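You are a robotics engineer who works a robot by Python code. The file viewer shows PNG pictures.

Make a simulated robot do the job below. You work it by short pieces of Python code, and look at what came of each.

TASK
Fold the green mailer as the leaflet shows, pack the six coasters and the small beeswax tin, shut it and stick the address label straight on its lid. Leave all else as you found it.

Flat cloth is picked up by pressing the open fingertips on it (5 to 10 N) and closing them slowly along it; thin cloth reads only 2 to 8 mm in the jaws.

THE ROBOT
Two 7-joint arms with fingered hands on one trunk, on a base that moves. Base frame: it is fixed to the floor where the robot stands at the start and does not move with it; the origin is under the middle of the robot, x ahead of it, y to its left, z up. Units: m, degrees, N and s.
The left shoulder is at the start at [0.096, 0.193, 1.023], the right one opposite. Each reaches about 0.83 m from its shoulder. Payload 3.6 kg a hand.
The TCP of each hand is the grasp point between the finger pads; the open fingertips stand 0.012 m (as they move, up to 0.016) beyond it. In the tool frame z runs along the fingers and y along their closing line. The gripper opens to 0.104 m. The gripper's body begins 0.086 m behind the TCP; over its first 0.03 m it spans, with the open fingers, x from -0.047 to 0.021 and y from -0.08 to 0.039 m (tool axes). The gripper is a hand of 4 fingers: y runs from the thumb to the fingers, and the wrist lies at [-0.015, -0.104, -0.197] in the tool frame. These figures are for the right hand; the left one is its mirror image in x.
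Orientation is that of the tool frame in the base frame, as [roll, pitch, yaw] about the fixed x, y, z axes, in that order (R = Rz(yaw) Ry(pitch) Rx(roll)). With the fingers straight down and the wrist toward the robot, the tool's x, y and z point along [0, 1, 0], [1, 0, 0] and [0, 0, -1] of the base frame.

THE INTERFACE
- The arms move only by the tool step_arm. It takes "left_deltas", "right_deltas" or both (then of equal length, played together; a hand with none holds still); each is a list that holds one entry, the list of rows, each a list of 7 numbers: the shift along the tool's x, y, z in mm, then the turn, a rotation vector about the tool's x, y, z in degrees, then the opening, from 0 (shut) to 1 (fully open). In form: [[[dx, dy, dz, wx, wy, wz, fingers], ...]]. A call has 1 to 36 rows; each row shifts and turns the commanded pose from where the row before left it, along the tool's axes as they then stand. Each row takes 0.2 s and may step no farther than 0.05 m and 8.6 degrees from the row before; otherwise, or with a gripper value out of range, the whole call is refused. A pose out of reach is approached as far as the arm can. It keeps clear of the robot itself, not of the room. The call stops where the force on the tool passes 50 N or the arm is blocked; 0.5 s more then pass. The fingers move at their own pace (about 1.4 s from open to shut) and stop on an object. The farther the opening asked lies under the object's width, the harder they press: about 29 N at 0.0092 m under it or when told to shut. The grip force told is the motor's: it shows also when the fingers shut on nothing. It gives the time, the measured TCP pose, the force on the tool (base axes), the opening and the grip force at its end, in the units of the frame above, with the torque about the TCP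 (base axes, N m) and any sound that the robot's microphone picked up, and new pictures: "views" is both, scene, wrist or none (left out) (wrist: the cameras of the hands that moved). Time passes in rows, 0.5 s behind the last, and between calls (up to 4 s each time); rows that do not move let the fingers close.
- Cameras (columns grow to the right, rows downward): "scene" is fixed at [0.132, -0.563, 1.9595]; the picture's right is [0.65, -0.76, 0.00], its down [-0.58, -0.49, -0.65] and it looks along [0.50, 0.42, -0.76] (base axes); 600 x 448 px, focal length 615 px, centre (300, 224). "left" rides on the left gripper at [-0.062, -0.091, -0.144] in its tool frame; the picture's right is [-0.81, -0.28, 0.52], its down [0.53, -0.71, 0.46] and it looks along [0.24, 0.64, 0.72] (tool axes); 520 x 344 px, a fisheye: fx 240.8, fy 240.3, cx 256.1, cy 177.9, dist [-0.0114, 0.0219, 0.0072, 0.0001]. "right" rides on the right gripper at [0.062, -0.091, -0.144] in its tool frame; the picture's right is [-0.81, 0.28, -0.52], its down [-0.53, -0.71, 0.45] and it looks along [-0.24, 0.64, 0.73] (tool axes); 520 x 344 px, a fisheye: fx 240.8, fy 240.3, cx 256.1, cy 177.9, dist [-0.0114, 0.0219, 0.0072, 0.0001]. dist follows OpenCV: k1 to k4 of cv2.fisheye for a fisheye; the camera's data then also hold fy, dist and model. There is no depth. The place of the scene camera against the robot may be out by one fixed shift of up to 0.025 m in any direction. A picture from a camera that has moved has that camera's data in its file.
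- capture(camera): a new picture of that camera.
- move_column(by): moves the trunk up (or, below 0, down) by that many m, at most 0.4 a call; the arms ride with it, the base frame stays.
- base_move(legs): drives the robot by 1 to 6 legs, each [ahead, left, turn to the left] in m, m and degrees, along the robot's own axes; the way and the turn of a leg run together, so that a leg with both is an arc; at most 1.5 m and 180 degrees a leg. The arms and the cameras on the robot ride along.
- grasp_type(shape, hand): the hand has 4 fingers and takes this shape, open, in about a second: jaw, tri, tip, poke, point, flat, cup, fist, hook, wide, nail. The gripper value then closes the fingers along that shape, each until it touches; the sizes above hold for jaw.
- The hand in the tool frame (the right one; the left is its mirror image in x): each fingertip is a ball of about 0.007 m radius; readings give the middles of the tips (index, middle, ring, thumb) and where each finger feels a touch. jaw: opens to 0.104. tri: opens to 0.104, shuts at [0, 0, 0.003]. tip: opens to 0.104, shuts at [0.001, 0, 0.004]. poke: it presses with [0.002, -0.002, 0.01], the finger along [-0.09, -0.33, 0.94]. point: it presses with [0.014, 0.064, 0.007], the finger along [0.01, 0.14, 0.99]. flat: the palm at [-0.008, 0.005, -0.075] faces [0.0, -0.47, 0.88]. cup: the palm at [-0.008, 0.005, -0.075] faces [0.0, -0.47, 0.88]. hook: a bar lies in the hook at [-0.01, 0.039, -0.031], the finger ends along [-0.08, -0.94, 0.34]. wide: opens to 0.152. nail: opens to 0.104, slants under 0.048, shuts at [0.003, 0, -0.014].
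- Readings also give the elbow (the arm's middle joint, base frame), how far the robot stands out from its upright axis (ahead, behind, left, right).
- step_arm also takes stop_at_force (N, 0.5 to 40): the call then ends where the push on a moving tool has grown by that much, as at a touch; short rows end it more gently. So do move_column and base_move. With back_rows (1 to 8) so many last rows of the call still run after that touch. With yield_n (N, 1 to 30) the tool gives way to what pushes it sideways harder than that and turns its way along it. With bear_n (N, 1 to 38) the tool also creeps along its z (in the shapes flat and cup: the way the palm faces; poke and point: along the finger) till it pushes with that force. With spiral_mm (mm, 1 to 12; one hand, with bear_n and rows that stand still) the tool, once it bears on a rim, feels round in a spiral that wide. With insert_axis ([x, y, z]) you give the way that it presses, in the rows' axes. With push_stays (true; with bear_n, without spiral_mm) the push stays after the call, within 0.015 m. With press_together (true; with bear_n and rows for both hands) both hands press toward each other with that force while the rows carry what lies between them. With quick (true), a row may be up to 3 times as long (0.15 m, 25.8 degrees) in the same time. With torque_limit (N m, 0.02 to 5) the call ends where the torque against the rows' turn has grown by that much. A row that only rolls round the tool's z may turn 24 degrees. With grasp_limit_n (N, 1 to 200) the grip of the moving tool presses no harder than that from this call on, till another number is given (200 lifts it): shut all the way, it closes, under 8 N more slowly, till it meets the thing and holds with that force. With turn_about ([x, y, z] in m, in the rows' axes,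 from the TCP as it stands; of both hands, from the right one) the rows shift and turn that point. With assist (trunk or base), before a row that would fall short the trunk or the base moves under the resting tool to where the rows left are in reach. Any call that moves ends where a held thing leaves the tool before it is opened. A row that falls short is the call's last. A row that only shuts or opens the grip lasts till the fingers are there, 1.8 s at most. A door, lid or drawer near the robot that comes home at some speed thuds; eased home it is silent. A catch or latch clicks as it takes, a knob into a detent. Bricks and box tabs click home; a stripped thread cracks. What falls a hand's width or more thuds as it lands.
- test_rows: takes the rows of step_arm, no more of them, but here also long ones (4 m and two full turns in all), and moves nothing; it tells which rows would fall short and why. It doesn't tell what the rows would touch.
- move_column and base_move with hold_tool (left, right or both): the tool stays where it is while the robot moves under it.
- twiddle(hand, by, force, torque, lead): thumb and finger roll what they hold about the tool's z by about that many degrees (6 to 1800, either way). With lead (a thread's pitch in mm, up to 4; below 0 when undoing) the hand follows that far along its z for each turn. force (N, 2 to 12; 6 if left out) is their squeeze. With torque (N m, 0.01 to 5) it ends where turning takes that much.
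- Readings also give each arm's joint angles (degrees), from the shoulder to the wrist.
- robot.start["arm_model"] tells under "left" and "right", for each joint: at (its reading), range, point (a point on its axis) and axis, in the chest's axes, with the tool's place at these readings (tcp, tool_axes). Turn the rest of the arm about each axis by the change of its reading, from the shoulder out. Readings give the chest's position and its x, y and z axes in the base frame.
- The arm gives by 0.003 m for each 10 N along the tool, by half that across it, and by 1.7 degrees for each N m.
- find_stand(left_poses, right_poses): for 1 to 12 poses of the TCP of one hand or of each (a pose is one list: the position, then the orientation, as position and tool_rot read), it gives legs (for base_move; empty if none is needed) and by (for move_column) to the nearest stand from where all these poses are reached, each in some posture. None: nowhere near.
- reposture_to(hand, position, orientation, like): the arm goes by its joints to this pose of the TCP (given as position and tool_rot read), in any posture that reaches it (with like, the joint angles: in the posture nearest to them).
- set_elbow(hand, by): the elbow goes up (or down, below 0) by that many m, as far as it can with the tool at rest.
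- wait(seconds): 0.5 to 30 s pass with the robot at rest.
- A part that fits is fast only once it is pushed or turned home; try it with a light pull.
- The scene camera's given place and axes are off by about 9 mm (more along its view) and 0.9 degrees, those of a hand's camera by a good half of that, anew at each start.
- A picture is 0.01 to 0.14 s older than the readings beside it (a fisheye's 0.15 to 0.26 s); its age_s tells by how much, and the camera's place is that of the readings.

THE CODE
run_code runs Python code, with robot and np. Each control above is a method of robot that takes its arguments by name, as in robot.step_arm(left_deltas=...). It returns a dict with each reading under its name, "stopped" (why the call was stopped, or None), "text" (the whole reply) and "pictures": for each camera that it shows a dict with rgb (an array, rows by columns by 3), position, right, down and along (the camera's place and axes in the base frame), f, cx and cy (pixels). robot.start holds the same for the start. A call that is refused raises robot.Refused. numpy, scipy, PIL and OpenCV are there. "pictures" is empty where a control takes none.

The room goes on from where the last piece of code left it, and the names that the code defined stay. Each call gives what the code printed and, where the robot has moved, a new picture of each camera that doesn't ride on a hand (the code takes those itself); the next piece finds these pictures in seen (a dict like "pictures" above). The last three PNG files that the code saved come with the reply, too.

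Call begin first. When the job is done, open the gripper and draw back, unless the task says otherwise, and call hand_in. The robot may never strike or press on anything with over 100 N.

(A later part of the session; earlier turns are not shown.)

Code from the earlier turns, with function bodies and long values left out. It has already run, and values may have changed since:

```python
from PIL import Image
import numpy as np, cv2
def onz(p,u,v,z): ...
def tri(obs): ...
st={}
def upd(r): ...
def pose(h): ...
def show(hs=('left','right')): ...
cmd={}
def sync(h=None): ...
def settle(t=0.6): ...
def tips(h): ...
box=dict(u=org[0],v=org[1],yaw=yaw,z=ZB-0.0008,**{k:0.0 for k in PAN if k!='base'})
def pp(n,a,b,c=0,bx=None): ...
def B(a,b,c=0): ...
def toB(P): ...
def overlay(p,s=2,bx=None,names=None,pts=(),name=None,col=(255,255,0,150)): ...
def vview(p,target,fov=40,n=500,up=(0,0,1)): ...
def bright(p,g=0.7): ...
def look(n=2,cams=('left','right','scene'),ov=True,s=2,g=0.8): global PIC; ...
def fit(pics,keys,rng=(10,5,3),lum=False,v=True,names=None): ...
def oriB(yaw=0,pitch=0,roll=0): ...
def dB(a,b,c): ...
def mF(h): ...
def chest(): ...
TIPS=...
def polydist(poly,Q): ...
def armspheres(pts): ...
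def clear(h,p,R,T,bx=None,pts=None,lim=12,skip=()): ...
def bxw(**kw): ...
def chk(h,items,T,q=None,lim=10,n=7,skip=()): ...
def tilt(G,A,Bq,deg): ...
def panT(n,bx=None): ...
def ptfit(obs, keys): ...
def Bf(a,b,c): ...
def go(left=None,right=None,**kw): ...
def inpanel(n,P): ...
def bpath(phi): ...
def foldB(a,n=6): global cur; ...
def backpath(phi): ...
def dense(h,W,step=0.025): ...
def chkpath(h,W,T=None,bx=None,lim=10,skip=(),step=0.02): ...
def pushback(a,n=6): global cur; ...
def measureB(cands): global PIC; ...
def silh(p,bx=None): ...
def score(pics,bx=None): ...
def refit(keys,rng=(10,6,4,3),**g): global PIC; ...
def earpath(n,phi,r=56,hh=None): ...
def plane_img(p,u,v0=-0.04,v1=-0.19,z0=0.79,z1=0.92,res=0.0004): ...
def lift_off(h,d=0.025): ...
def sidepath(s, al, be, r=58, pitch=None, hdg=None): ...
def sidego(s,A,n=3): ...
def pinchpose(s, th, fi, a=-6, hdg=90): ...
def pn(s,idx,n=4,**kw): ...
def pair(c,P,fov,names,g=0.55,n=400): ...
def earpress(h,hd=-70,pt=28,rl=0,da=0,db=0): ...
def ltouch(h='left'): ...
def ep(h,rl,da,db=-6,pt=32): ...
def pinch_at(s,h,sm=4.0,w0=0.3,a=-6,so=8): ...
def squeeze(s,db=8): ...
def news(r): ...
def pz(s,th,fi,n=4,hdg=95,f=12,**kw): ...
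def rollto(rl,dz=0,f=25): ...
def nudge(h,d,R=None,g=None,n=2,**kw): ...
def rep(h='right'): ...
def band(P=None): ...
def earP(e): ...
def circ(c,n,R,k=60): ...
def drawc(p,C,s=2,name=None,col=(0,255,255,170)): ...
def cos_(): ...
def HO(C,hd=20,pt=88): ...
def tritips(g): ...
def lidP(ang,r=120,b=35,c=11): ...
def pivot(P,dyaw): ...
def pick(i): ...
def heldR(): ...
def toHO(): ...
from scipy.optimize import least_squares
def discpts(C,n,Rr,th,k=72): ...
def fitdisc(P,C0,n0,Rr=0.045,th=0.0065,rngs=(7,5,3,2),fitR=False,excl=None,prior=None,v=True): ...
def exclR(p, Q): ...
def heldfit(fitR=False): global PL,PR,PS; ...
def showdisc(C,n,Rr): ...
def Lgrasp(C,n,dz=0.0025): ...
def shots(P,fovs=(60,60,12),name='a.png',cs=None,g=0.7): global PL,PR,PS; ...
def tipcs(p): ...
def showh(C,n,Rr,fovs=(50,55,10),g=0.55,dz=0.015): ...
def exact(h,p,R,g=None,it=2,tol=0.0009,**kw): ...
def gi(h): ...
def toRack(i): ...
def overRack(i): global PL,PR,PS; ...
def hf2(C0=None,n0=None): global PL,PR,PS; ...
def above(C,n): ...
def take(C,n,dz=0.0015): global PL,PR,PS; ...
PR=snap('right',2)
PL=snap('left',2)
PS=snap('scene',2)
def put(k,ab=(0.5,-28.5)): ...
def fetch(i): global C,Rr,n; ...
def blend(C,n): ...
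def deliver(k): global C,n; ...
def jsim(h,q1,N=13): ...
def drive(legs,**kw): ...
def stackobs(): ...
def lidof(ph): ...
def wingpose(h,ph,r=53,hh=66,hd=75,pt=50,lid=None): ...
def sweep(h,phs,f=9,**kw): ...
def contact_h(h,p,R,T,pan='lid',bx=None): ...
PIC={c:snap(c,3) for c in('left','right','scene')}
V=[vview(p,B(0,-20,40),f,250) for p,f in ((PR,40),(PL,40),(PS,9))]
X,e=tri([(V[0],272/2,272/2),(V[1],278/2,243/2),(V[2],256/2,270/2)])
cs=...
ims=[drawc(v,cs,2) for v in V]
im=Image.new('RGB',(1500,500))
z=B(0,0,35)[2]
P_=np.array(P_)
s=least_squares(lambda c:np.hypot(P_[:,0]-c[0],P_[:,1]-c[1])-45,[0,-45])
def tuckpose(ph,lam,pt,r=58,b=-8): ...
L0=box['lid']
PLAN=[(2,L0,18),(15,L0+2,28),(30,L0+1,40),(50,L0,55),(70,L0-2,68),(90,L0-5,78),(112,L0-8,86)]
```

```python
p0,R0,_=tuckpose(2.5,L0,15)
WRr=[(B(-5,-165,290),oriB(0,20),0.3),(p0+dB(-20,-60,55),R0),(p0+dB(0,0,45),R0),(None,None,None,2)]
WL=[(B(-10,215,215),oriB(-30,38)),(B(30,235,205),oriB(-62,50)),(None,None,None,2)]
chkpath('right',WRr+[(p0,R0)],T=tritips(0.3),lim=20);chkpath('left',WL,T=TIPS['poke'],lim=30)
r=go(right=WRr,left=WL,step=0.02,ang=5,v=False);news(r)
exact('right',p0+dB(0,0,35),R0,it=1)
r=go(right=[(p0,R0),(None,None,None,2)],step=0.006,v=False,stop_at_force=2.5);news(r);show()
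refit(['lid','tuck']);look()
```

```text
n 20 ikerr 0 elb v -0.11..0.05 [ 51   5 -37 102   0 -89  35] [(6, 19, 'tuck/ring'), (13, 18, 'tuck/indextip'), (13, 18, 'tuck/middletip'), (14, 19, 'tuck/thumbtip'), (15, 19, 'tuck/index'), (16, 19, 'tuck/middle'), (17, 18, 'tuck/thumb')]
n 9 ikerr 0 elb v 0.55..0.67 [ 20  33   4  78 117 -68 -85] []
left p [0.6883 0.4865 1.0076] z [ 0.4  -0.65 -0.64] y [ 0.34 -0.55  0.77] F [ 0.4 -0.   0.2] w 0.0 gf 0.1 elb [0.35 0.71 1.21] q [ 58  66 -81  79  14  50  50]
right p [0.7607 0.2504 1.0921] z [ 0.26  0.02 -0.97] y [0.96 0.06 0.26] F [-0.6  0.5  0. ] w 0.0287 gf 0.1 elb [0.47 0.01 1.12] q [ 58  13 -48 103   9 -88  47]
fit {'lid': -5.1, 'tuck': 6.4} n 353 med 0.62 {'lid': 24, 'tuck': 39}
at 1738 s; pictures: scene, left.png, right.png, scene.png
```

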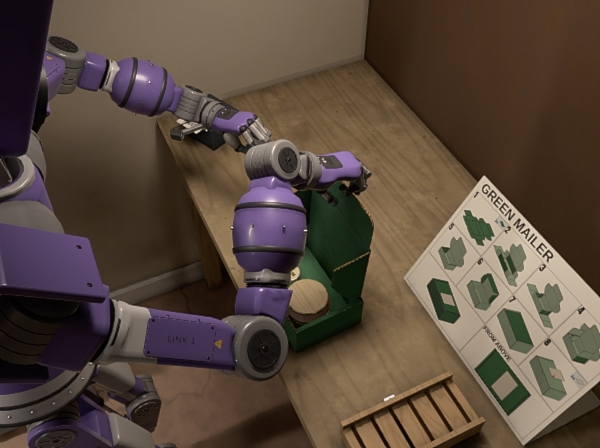

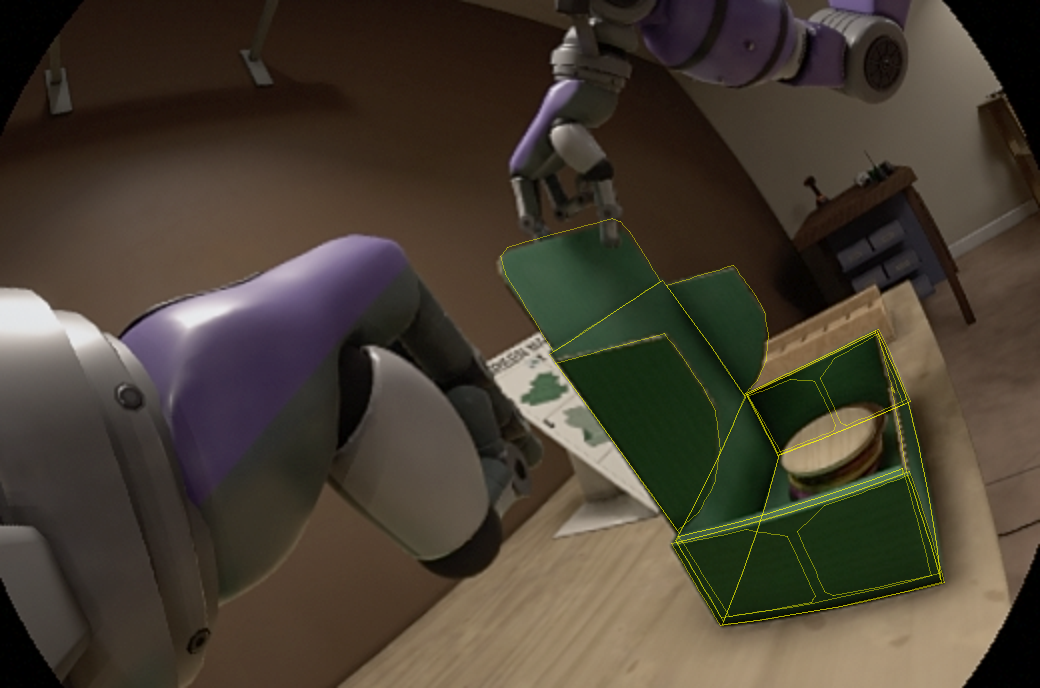

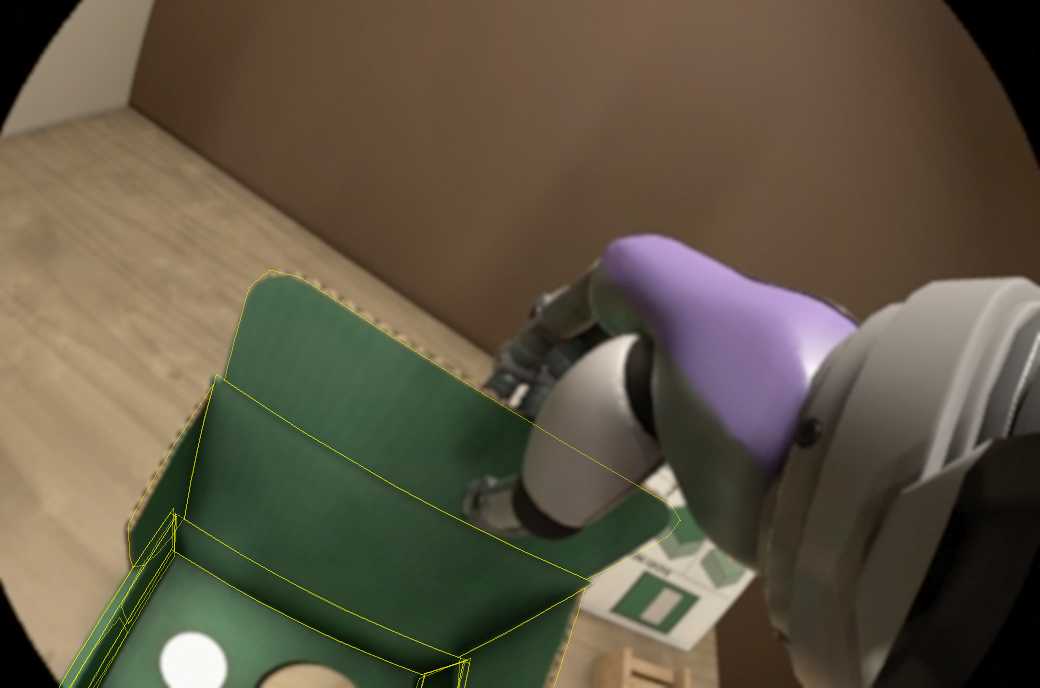

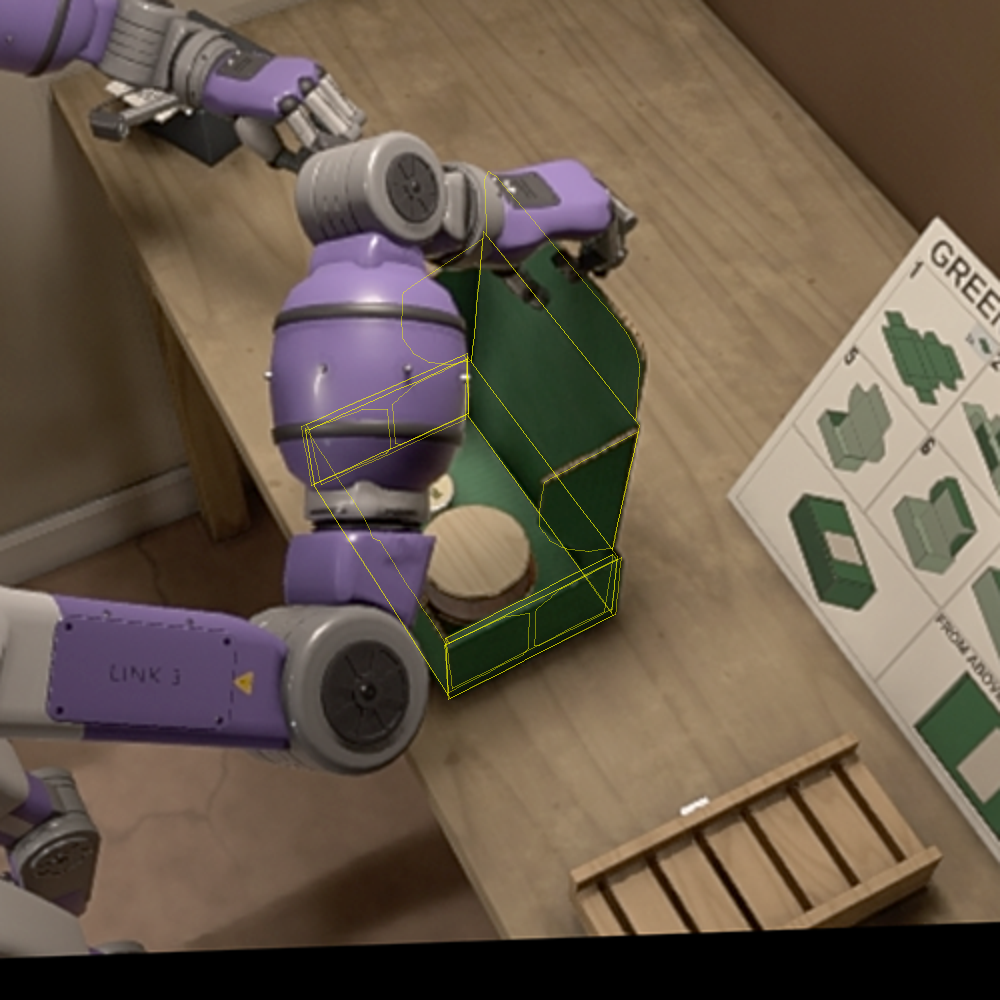

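```python
r=go(right=[(None,None,0.0,4),(None,None,None,3)],v=False,grasp_limit_n=200);news(r);gi('right')
PL_=np.array([(2.5,L0,15),(15,L0+2.5,26),(30,L0+1.5,38),(50,L0,54),(70,L0-2,68),(90,L0-5,78),(112,L0-8,86),(125,L0-9,92)])
def tk(ph): return tuckpose(ph,np.interp(ph,PL_[:,0],PL_[:,1]),np.interp(ph,PL_[:,0],PL_[:,2]))[:2]
r=go(right=[tk(ph) for ph in range(6,37,3)]+[(None,None,None,3)],step=0.005,ang=3,v=False,stop_at_force=20);news(r);gi('right')
refit(['lid','tuck'],tuck=30,lid=-1);look()
```

```text
right w 4.1 gf 28.9 F [ 0.7 -0.5  0.1] [[11.4, 7.1, 3.2], [-6.8, 7.7, 1.8], [2.4, -4.7, 0.8]] [[0.0106, 0.0026, 0.0014], [-0.0067, 0.0029, 0.001], None, [0.0022, -0.0008, 0.0024]]
right w 4.0 gf 28.6 F [-1.8 -3.7  7.2] [[9.4, 8.2, 2.7], [-6.6, 8.0, 2.9], [-0.5, -3.4, -0.7]] [[0.0087, 0.004, 0.001], [-0.0072, 0.0041, 0.001], None, [-0.0007, 0.0005, 0.0025]]
fit {'lid': 0.5, 'tuck': 24.8} n 251 med 0.62 {'lid': 20, 'tuck': 37}
at 1746 s; pictures: scene, left.png, right.png, scene.png
```

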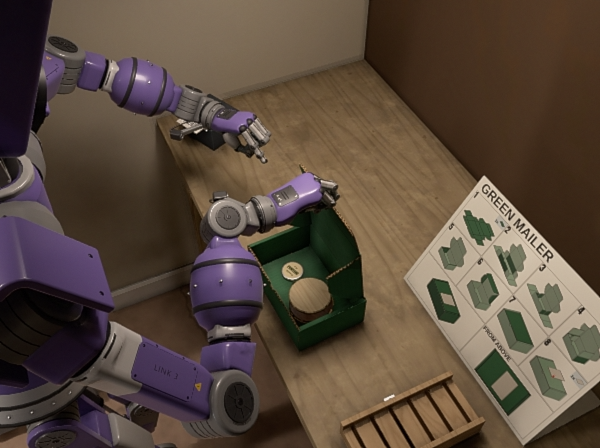

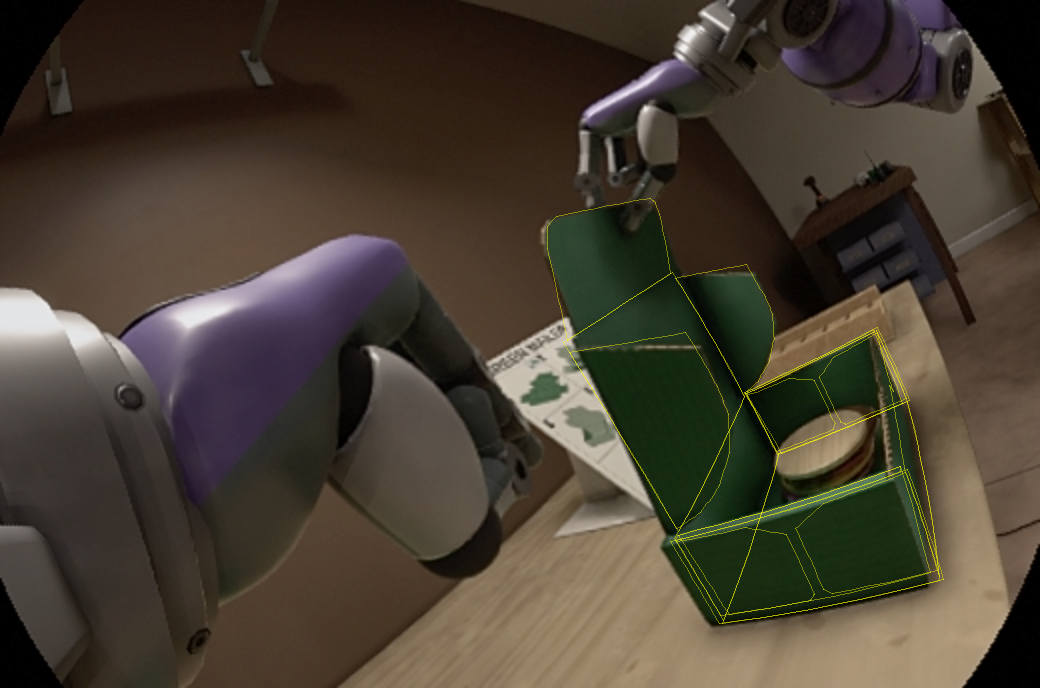

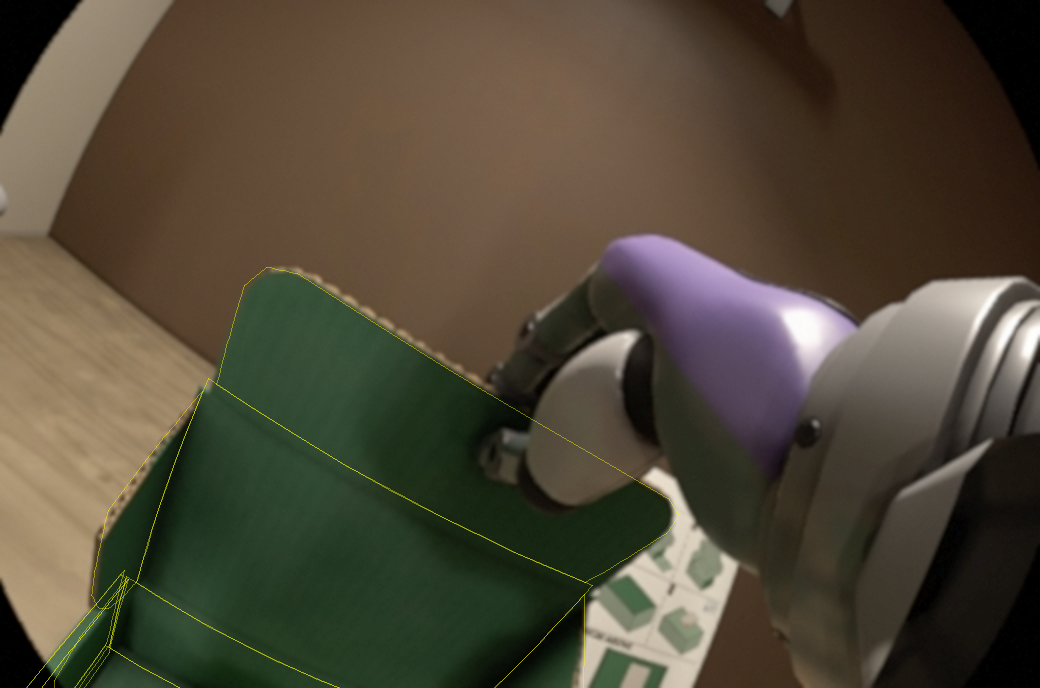

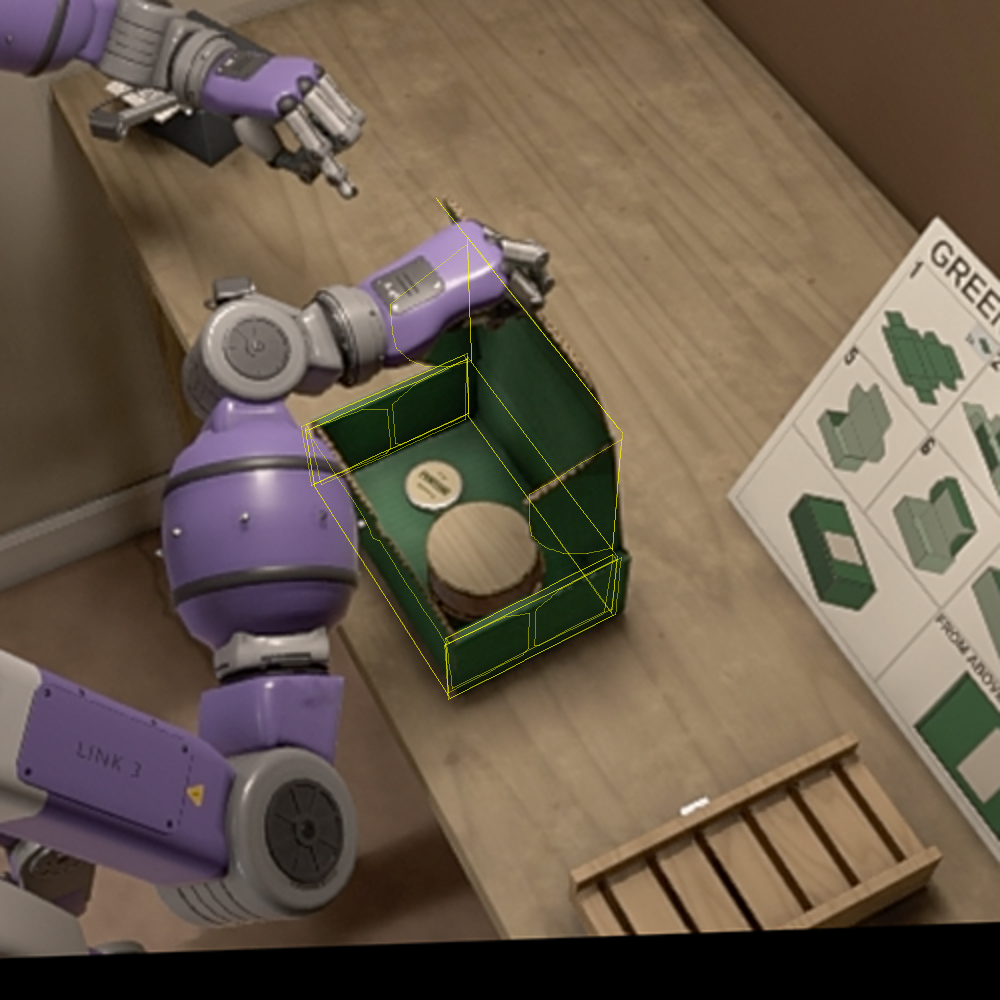

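```python
box.update(lid=6,tuck=20,u=box['u']+0.006);fit(PIC,['u','v','yaw','pit','roll','lid','tuck'],rng=(10,6,4,3),lum=True)
overlay(bright(PIC['left'],0.8),2,name='left.png',col=(255,255,0,110));overlay(vview(bright(PIC['scene'],0.8),B(40,0,100),30,500),2,name='scene.png',col=(255,255,0,110))
r=go(right=[(None,None,None,4)],v=False);print(mF('right'),st['right_ft_torque'],(pose('right')[0]-cmd['right'][0])*1000)
Tn=panT('tuck',box);print(((tips('right')[[0,1,3]]-Tn[:3,3])@Tn[:3,:3]*1000).round(1))
```

```text
fit {'u': 0.6795, 'v': 0.2523, 'yaw': 3.6, 'pit': 1.3, 'roll': 0.4, 'lid': 7.1, 'tuck': 14.9} n 355 med 0.45 {'lid': 24, 'tuck': 39}
[-1.4153 -2.8218  7.11  ] [0.08, 0.06, -0.05] [-1.4038  0.4331  4.4969]
[[368.    3.4  -9.4]
 [367.7 -14.3  -9.7]
 [366.7  -6.5   2.6]]
at 1747 s; pictures: scene, left.png, scene.png
```

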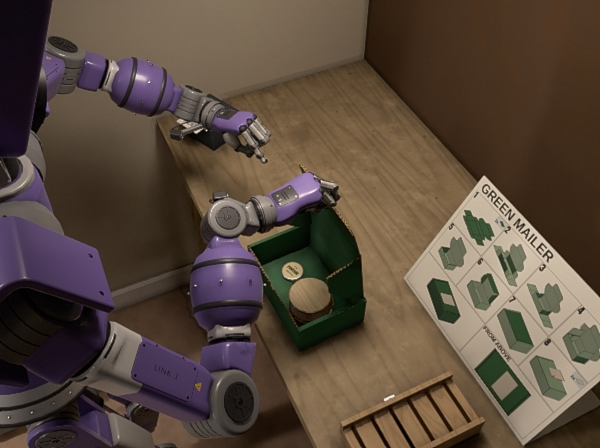

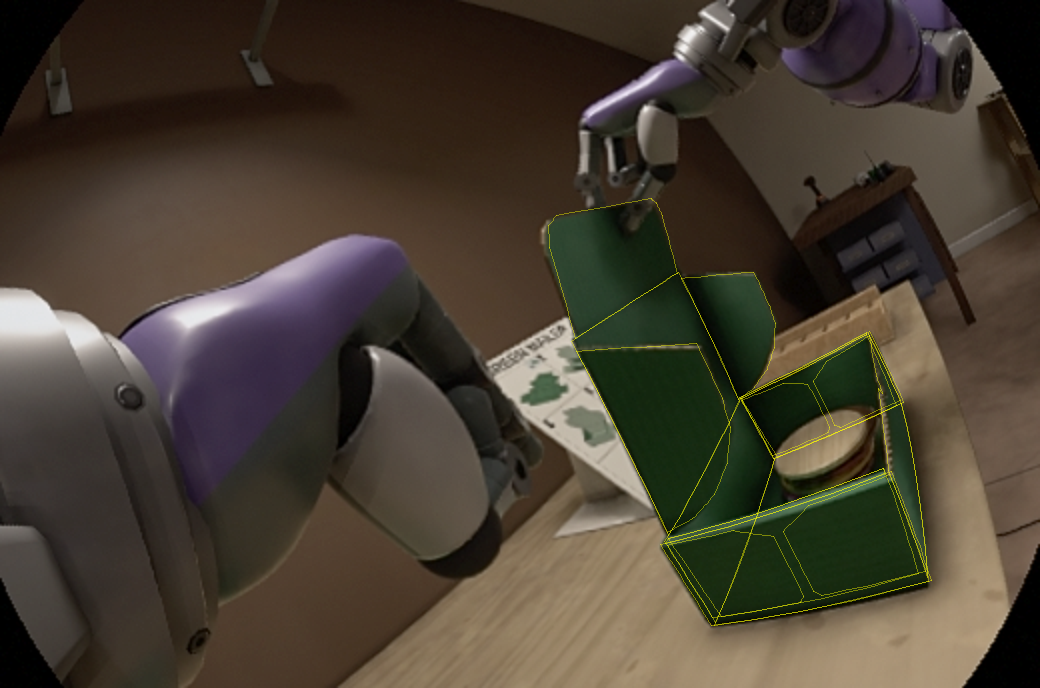

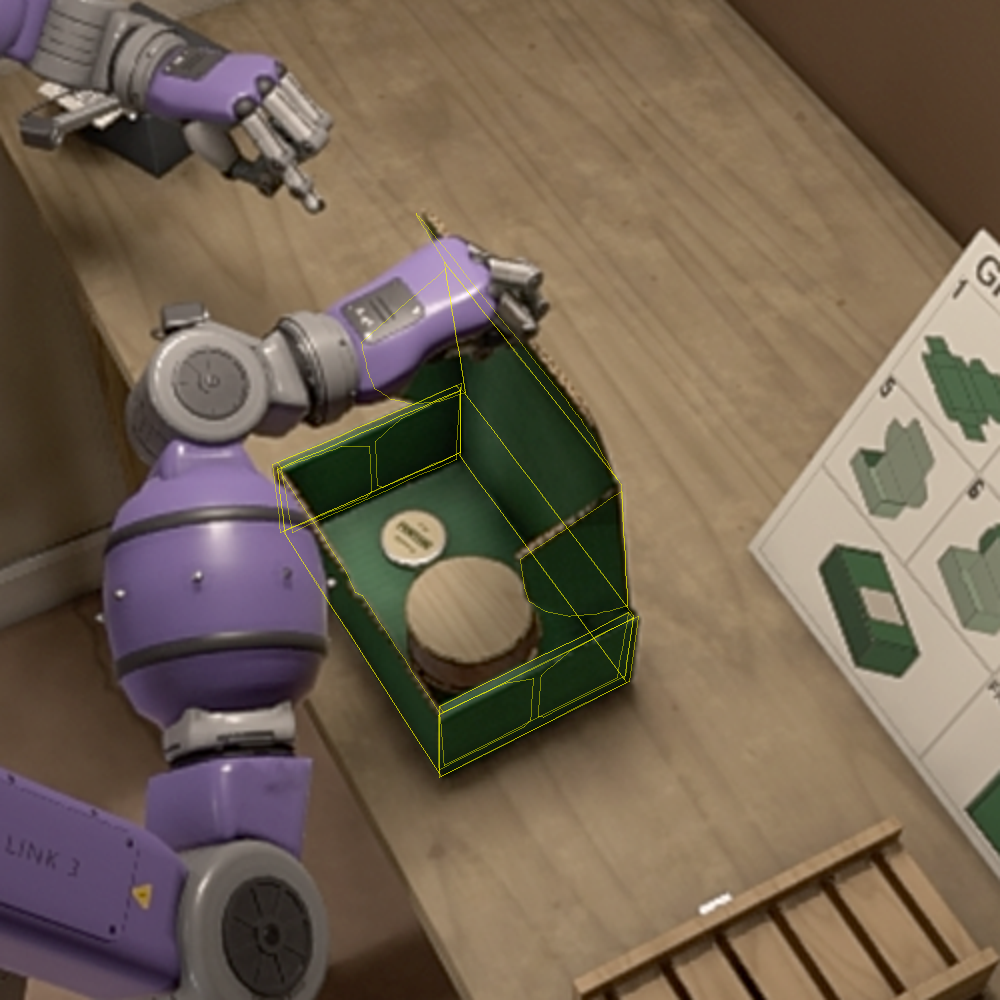

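```python
box.update(pit=0,roll=0)
PL_=np.array([(15,4,42),(30,0,44),(50,-5,52),(70,-8,64),(90,-10,76),(112,-12,86),(125,-13,92)])
def tk(ph): return tuckpose(ph,np.interp(ph,PL_[:,0],PL_[:,1]),np.interp(ph,PL_[:,0],PL_[:,2]),r=59,b=-10.5)[:2]
print((tk(36)[0]-cmd['right'][0])*1000,(tk(40)[0]-cmd['right'][0])*1000)
r=go(right=[tk(ph) for ph in range(38,66,3)]+[(None,None,None,3)],step=0.004,ang=3,v=False,stop_at_force=14);news(r);gi('right')
refit(['u','v','yaw','lid','tuck'],tuck=58,lid=-5);look()
```

```text
[ 1.053  -1.7969  0.0383] [ 1.0872 -1.7948 -1.9292]
right w 3.5 gf 29.0 F [-1.1 -2.5  7.8] [[9.8, 6.3, 2.8], [-8.3, 8.4, 3.0], [0.9, -3.7, 1.3]] [[0.0102, 0.0023, 0.0024], [-0.0072, 0.0028, 0.0023], None, [0.0011, 0.0001, 0.0024]]
fit {'u': 0.681, 'v': 0.2518, 'yaw': 3.6, 'lid': -4.2, 'tuck': 56.3} n 346 med 0.47 {'lid': 27, 'tuck': 42}
at 1752 s; pictures: scene, left.png, right.png, scene.png
```

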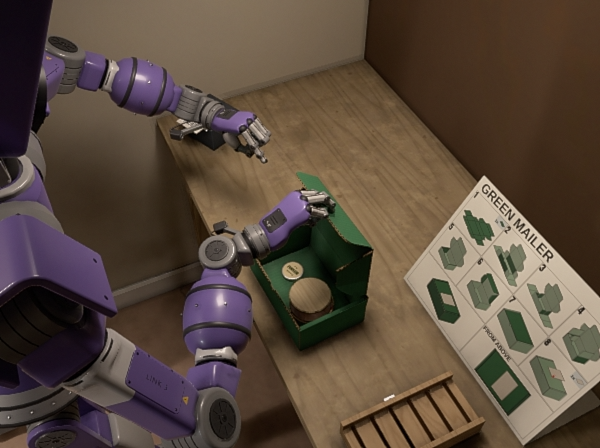

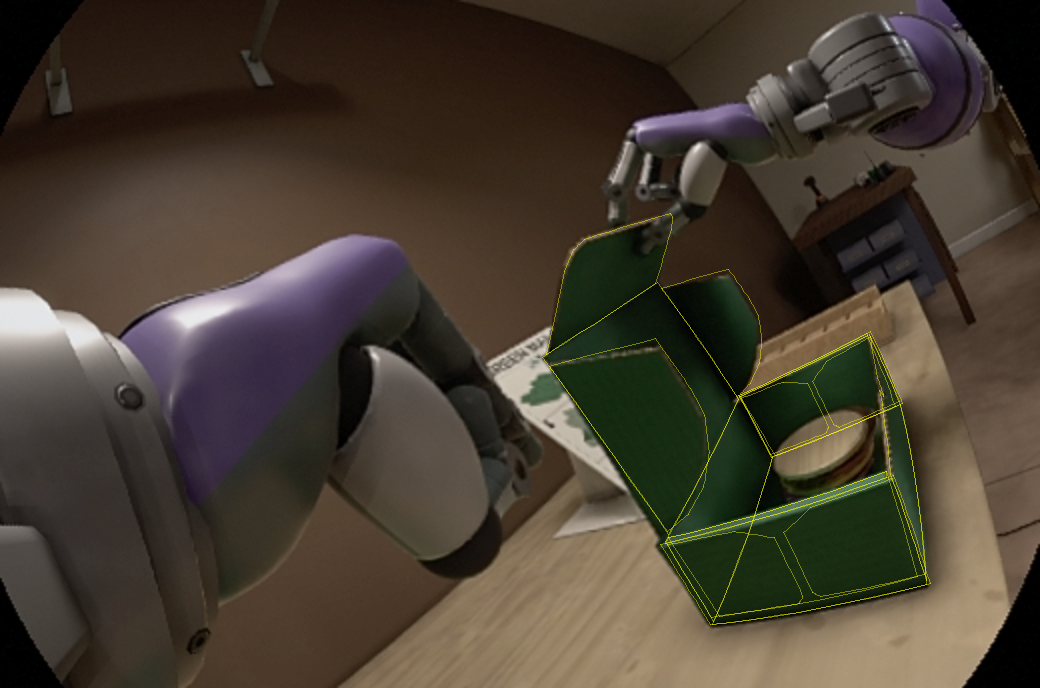

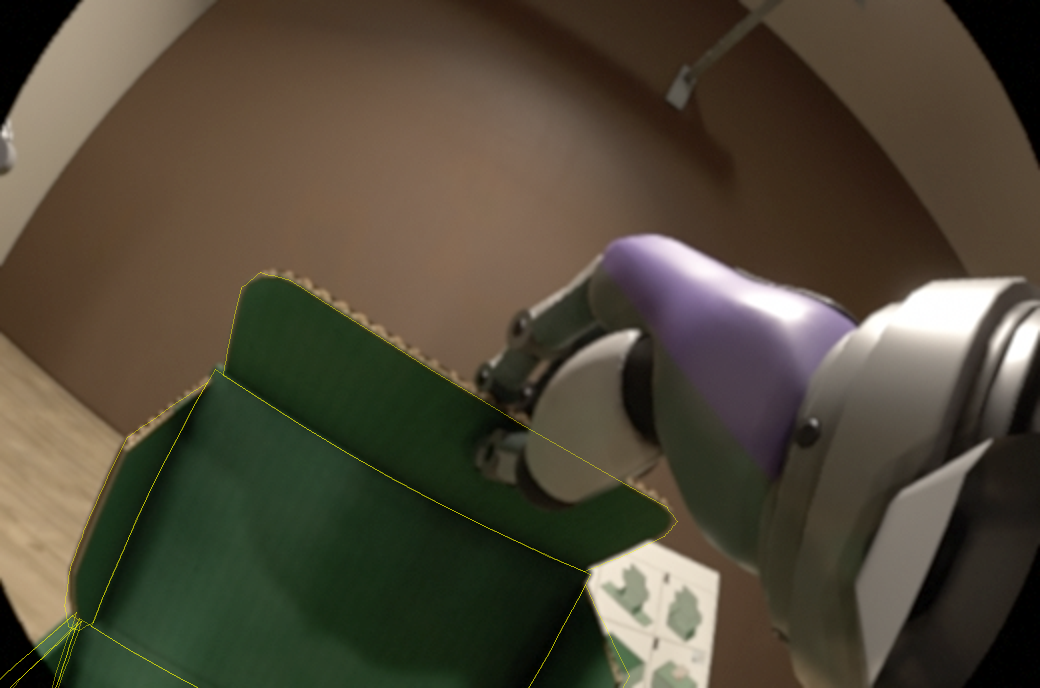

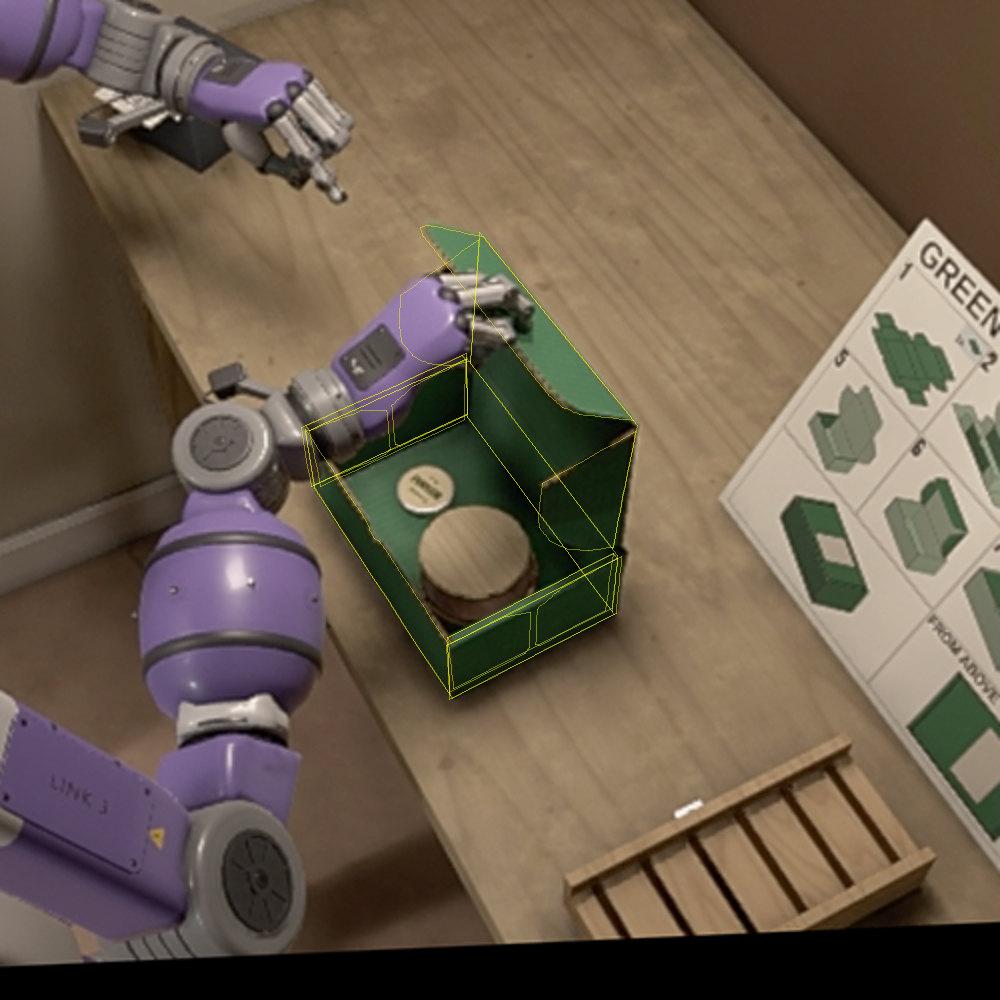

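```python
def tk(ph): return tuckpose(ph,np.interp(ph,PL_[:,0],PL_[:,1]),np.interp(ph,PL_[:,0],PL_[:,2]),r=59,b=-12)[:2]
r=go(right=[tk(ph) for ph in range(68,96,3)]+[(None,None,None,3)],step=0.004,ang=3,v=False,stop_at_force=10);news(r);gi('right');print(st['right_ft_torque'])
refit(['u','v','yaw','lid','tuck'],tuck=86,lid=-8);look()
Tn=panT('tuck',box);print(((tips('right')[[0,1,3]]-Tn[:3,3])@Tn[:3,:3]*1000).round(1))
```

```text
right w 4.3 gf 29.3 F [-1.1 -1.7  5. ] [[8.0, 6.1, 1.1], [-7.1, 5.8, 2.2], [0.6, -6.6, 1.7]] [[0.0087, 0.0021, 0.0009], [-0.0065, 0.002, 0.0036], None, [0.0017, -0.0015, 0.0013]]
[0.0, -0.06, -0.06]
fit {'u': 0.6842, 'v': 0.2512, 'yaw': 2.9, 'lid': -8.2, 'tuck': 92.1} n 383 med 0.4 {'lid': 43, 'tuck': 58}
[[365.3  -2.2  -9. ]
 [365.  -15.9  -8.8]
 [366.9  -7.5   2.7]]
at 1756 s; pictures: scene, left.png, right.png, scene.png
```

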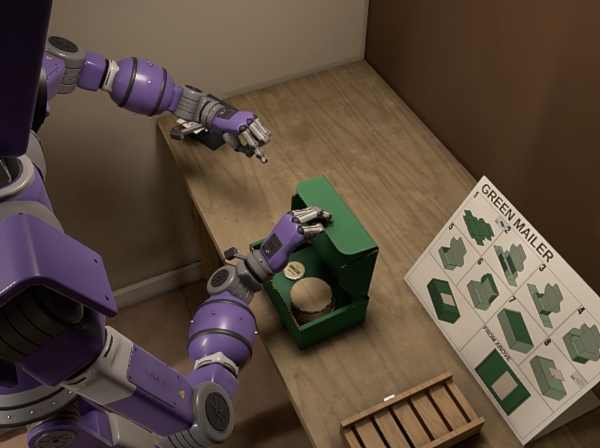

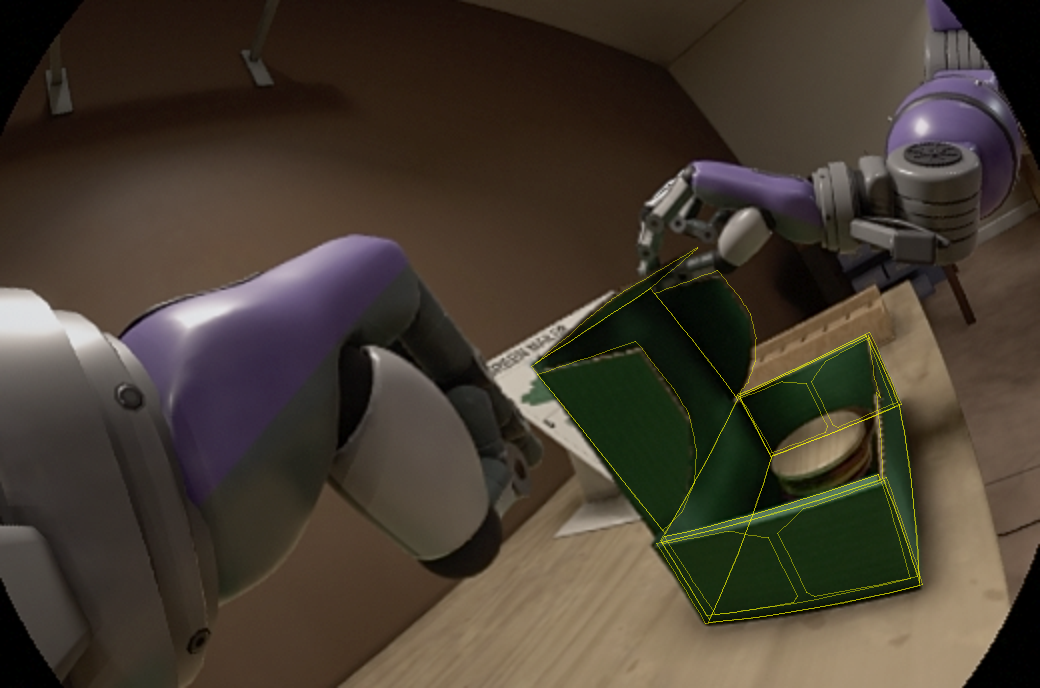

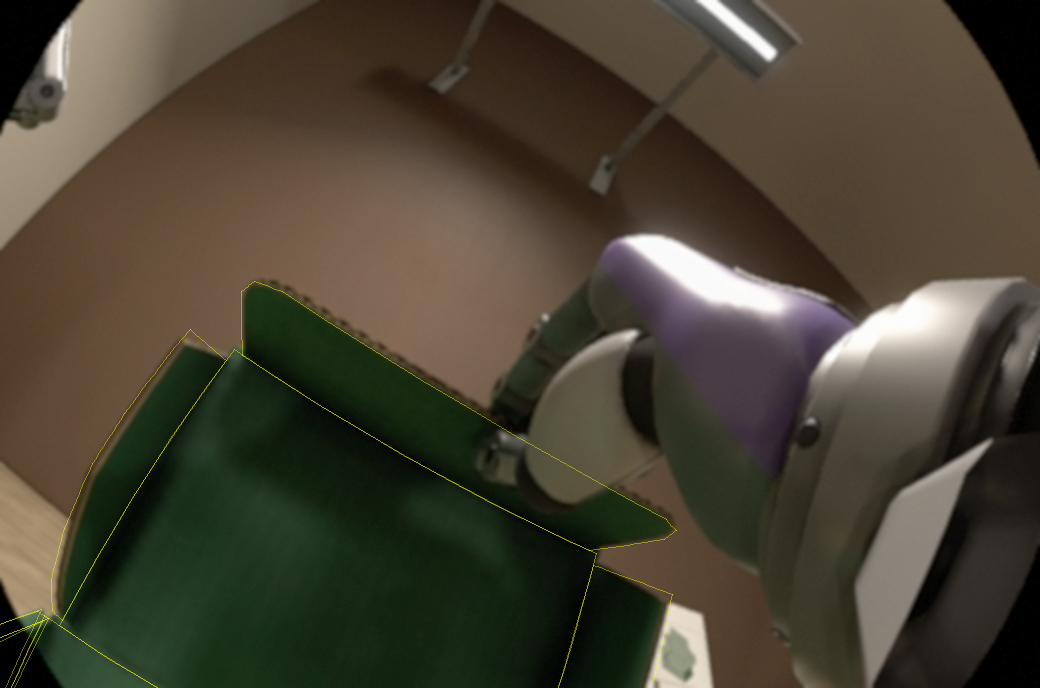

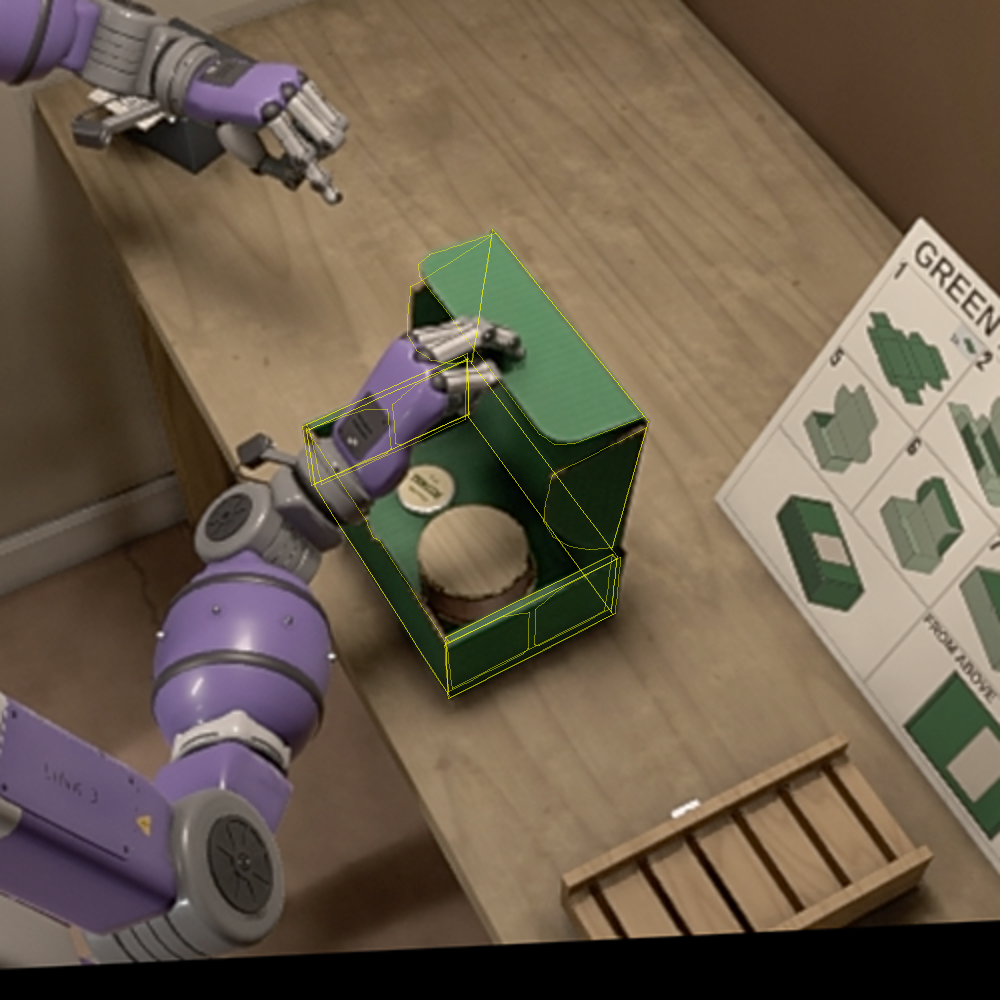

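```python
def tk(ph): return tuckpose(ph,np.interp(ph,PL_[:,0],PL_[:,1])+1,np.interp(ph,PL_[:,0],PL_[:,2]),r=59,b=-11)[:2]
print((tk(96)[0]-cmd['right'][0])*1000)
r=go(right=[tk(ph) for ph in range(97,113,3)]+[(None,None,None,3)],step=0.004,ang=3,v=False,stop_at_force=6);news(r);gi('right');print(st['right_ft_torque'])
refit(['u','v','yaw','lid','tuck'],tuck=109,lid=-10);look()
```

```text
[ 0.5064 -0.2506 -1.5739]
right w 4.1 gf 29.2 F [-1.2  1.1  5.9] [[8.7, 6.1, 2.1], [-9.2, 6.6, 1.7], [1.4, -6.2, 2.9]] [[0.009, 0.0018, 0.0024], [-0.0067, 0.003, 0.0057], None, [0.0004, -0.0015, 0.0009]]
[0.01, -0.19, 0.01]
fit {'u': 0.6839, 'v': 0.2515, 'yaw': 2.9, 'lid': -10.2, 'tuck': 111.2} n 347 med 0.45 {'lid': 30, 'tuck': 47}
at 1759 s; pictures: scene, left.png, right.png, scene.png
```

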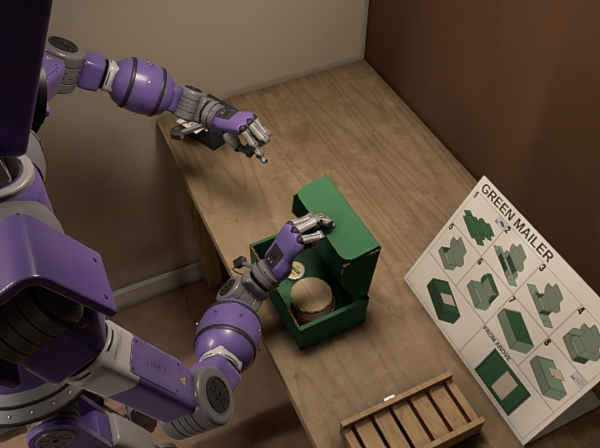

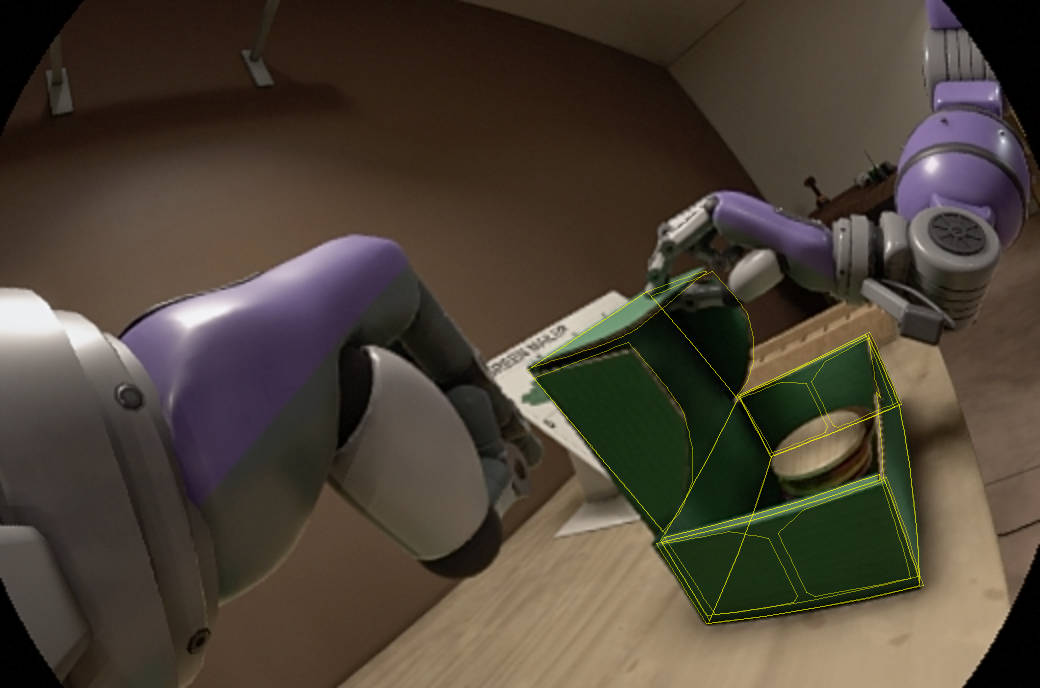

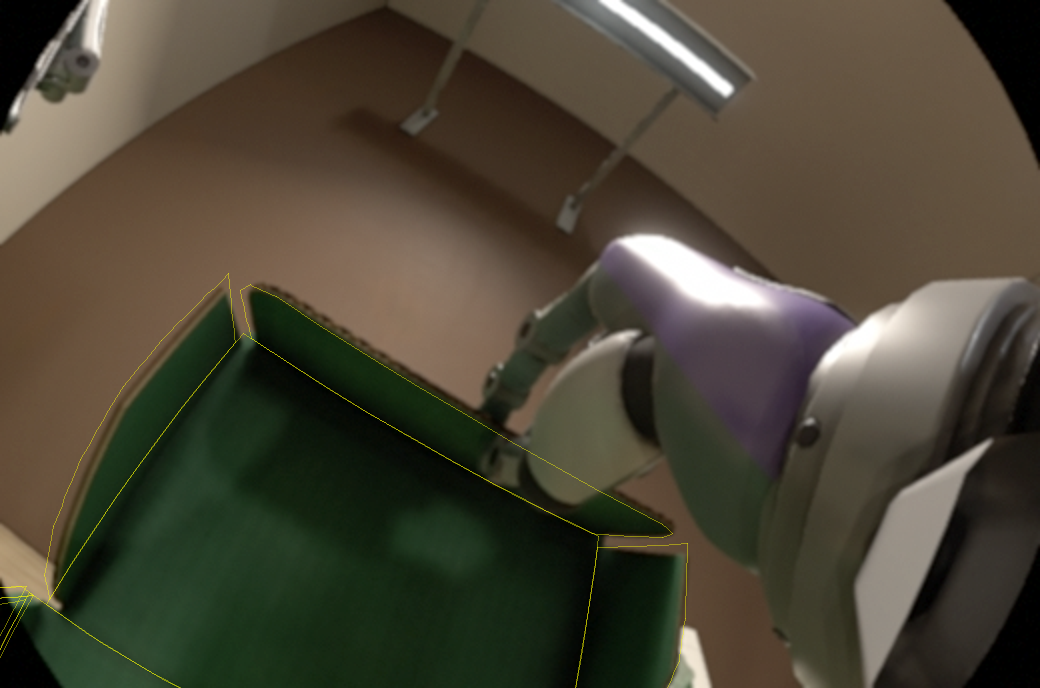

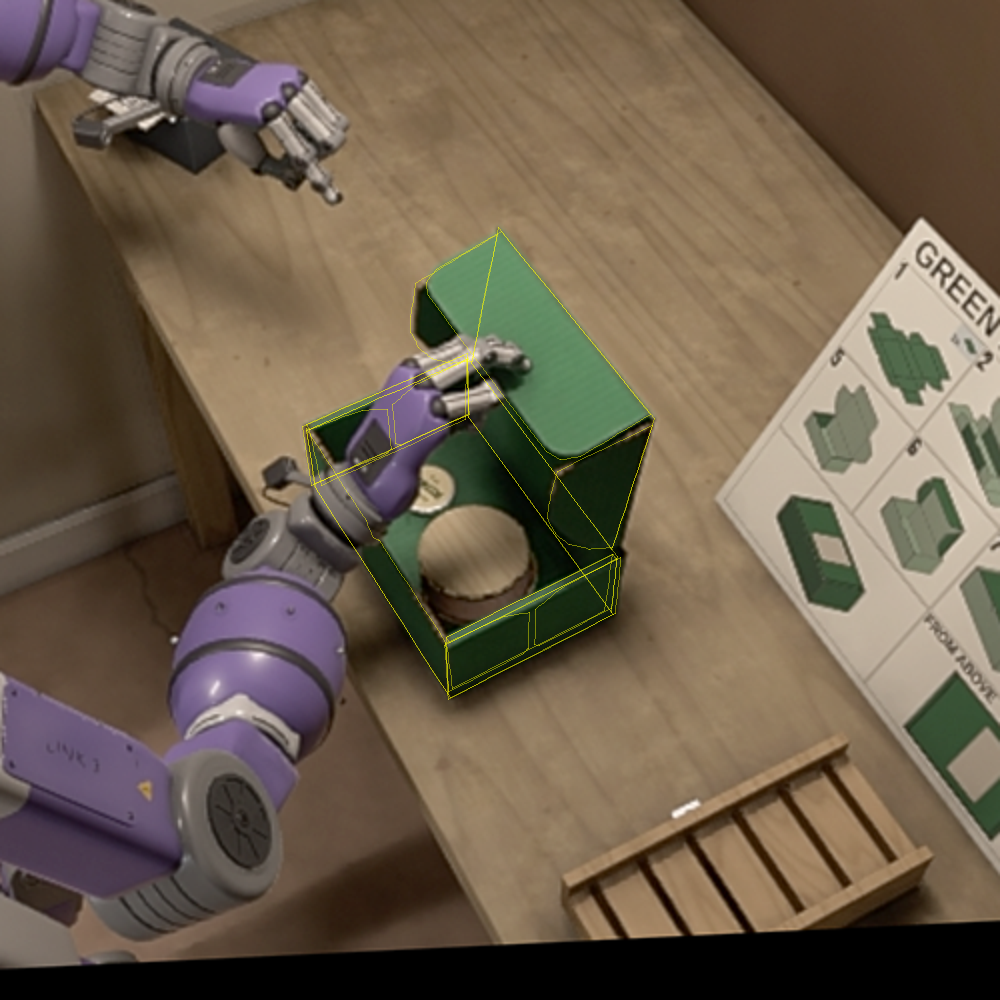

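```python
W=[tk(ph) for ph in range(108,83,-4)]+[(None,None,None,3)]
r=go(right=W,step=0.005,ang=3,v=False,stop_at_force=10);news(r);gi('right')
W=[tuckpose(82,l,np.interp(l,[-8,28],[73,92]),r=59,b=-10)[:2] for l in range(-6,27,2)]+[(None,None,None,3)]
chk('right',[('end',*tuckpose(82,26,91,r=59,b=-10))],tritips(0.03),lim=15)
r=go(right=W,step=0.005,ang=3,v=False,stop_at_force=4);news(r);gi('right')
refit(['u','v','yaw','lid','tuck'],tuck=83,lid=25);look()
```

```text
right w 4.3 gf 28.7 F [-0.1  0.2  0.7] [[7.1, 7.1, 2.9], [-11.3, 7.6, 3.1], [-1.5, -4.6, 1.0]] [[0.0071, 0.0022, 0.0035], [-0.0114, 0.0032, 0.002], None, [-0.0014, 0.0003, 0.0008]]
end ikerr 0 [  29   20  -79   81 -108  -86  123] elb [ 0.34 -0.02  1.02] tuck/thumb:-1 tuck/indextip:0 tuck/middletip:0 tuck/thumbtip:0 tuck/index:6 tuck/middle:7 tuck/ring:8
right w 3.1 gf 29.1 F [-0.7 -1.6  3.1] [[10.1, 6.1, 2.2], [-7.0, 6.6, 2.7], [1.1, -6.4, 1.9]] [[0.0095, 0.0018, 0.0036], [-0.004, 0.0027, 0.0075], None, [-0.0006, -0.002, -0.0003]]
fit {'u': 0.6831, 'v': 0.2507, 'yaw': 3.5, 'lid': 25.7, 'tuck': 81.6} n 393 med 0.47 {'lid': 66, 'tuck': 67}
at 1771 s; pictures: scene, left.png, right.png, scene.png
```

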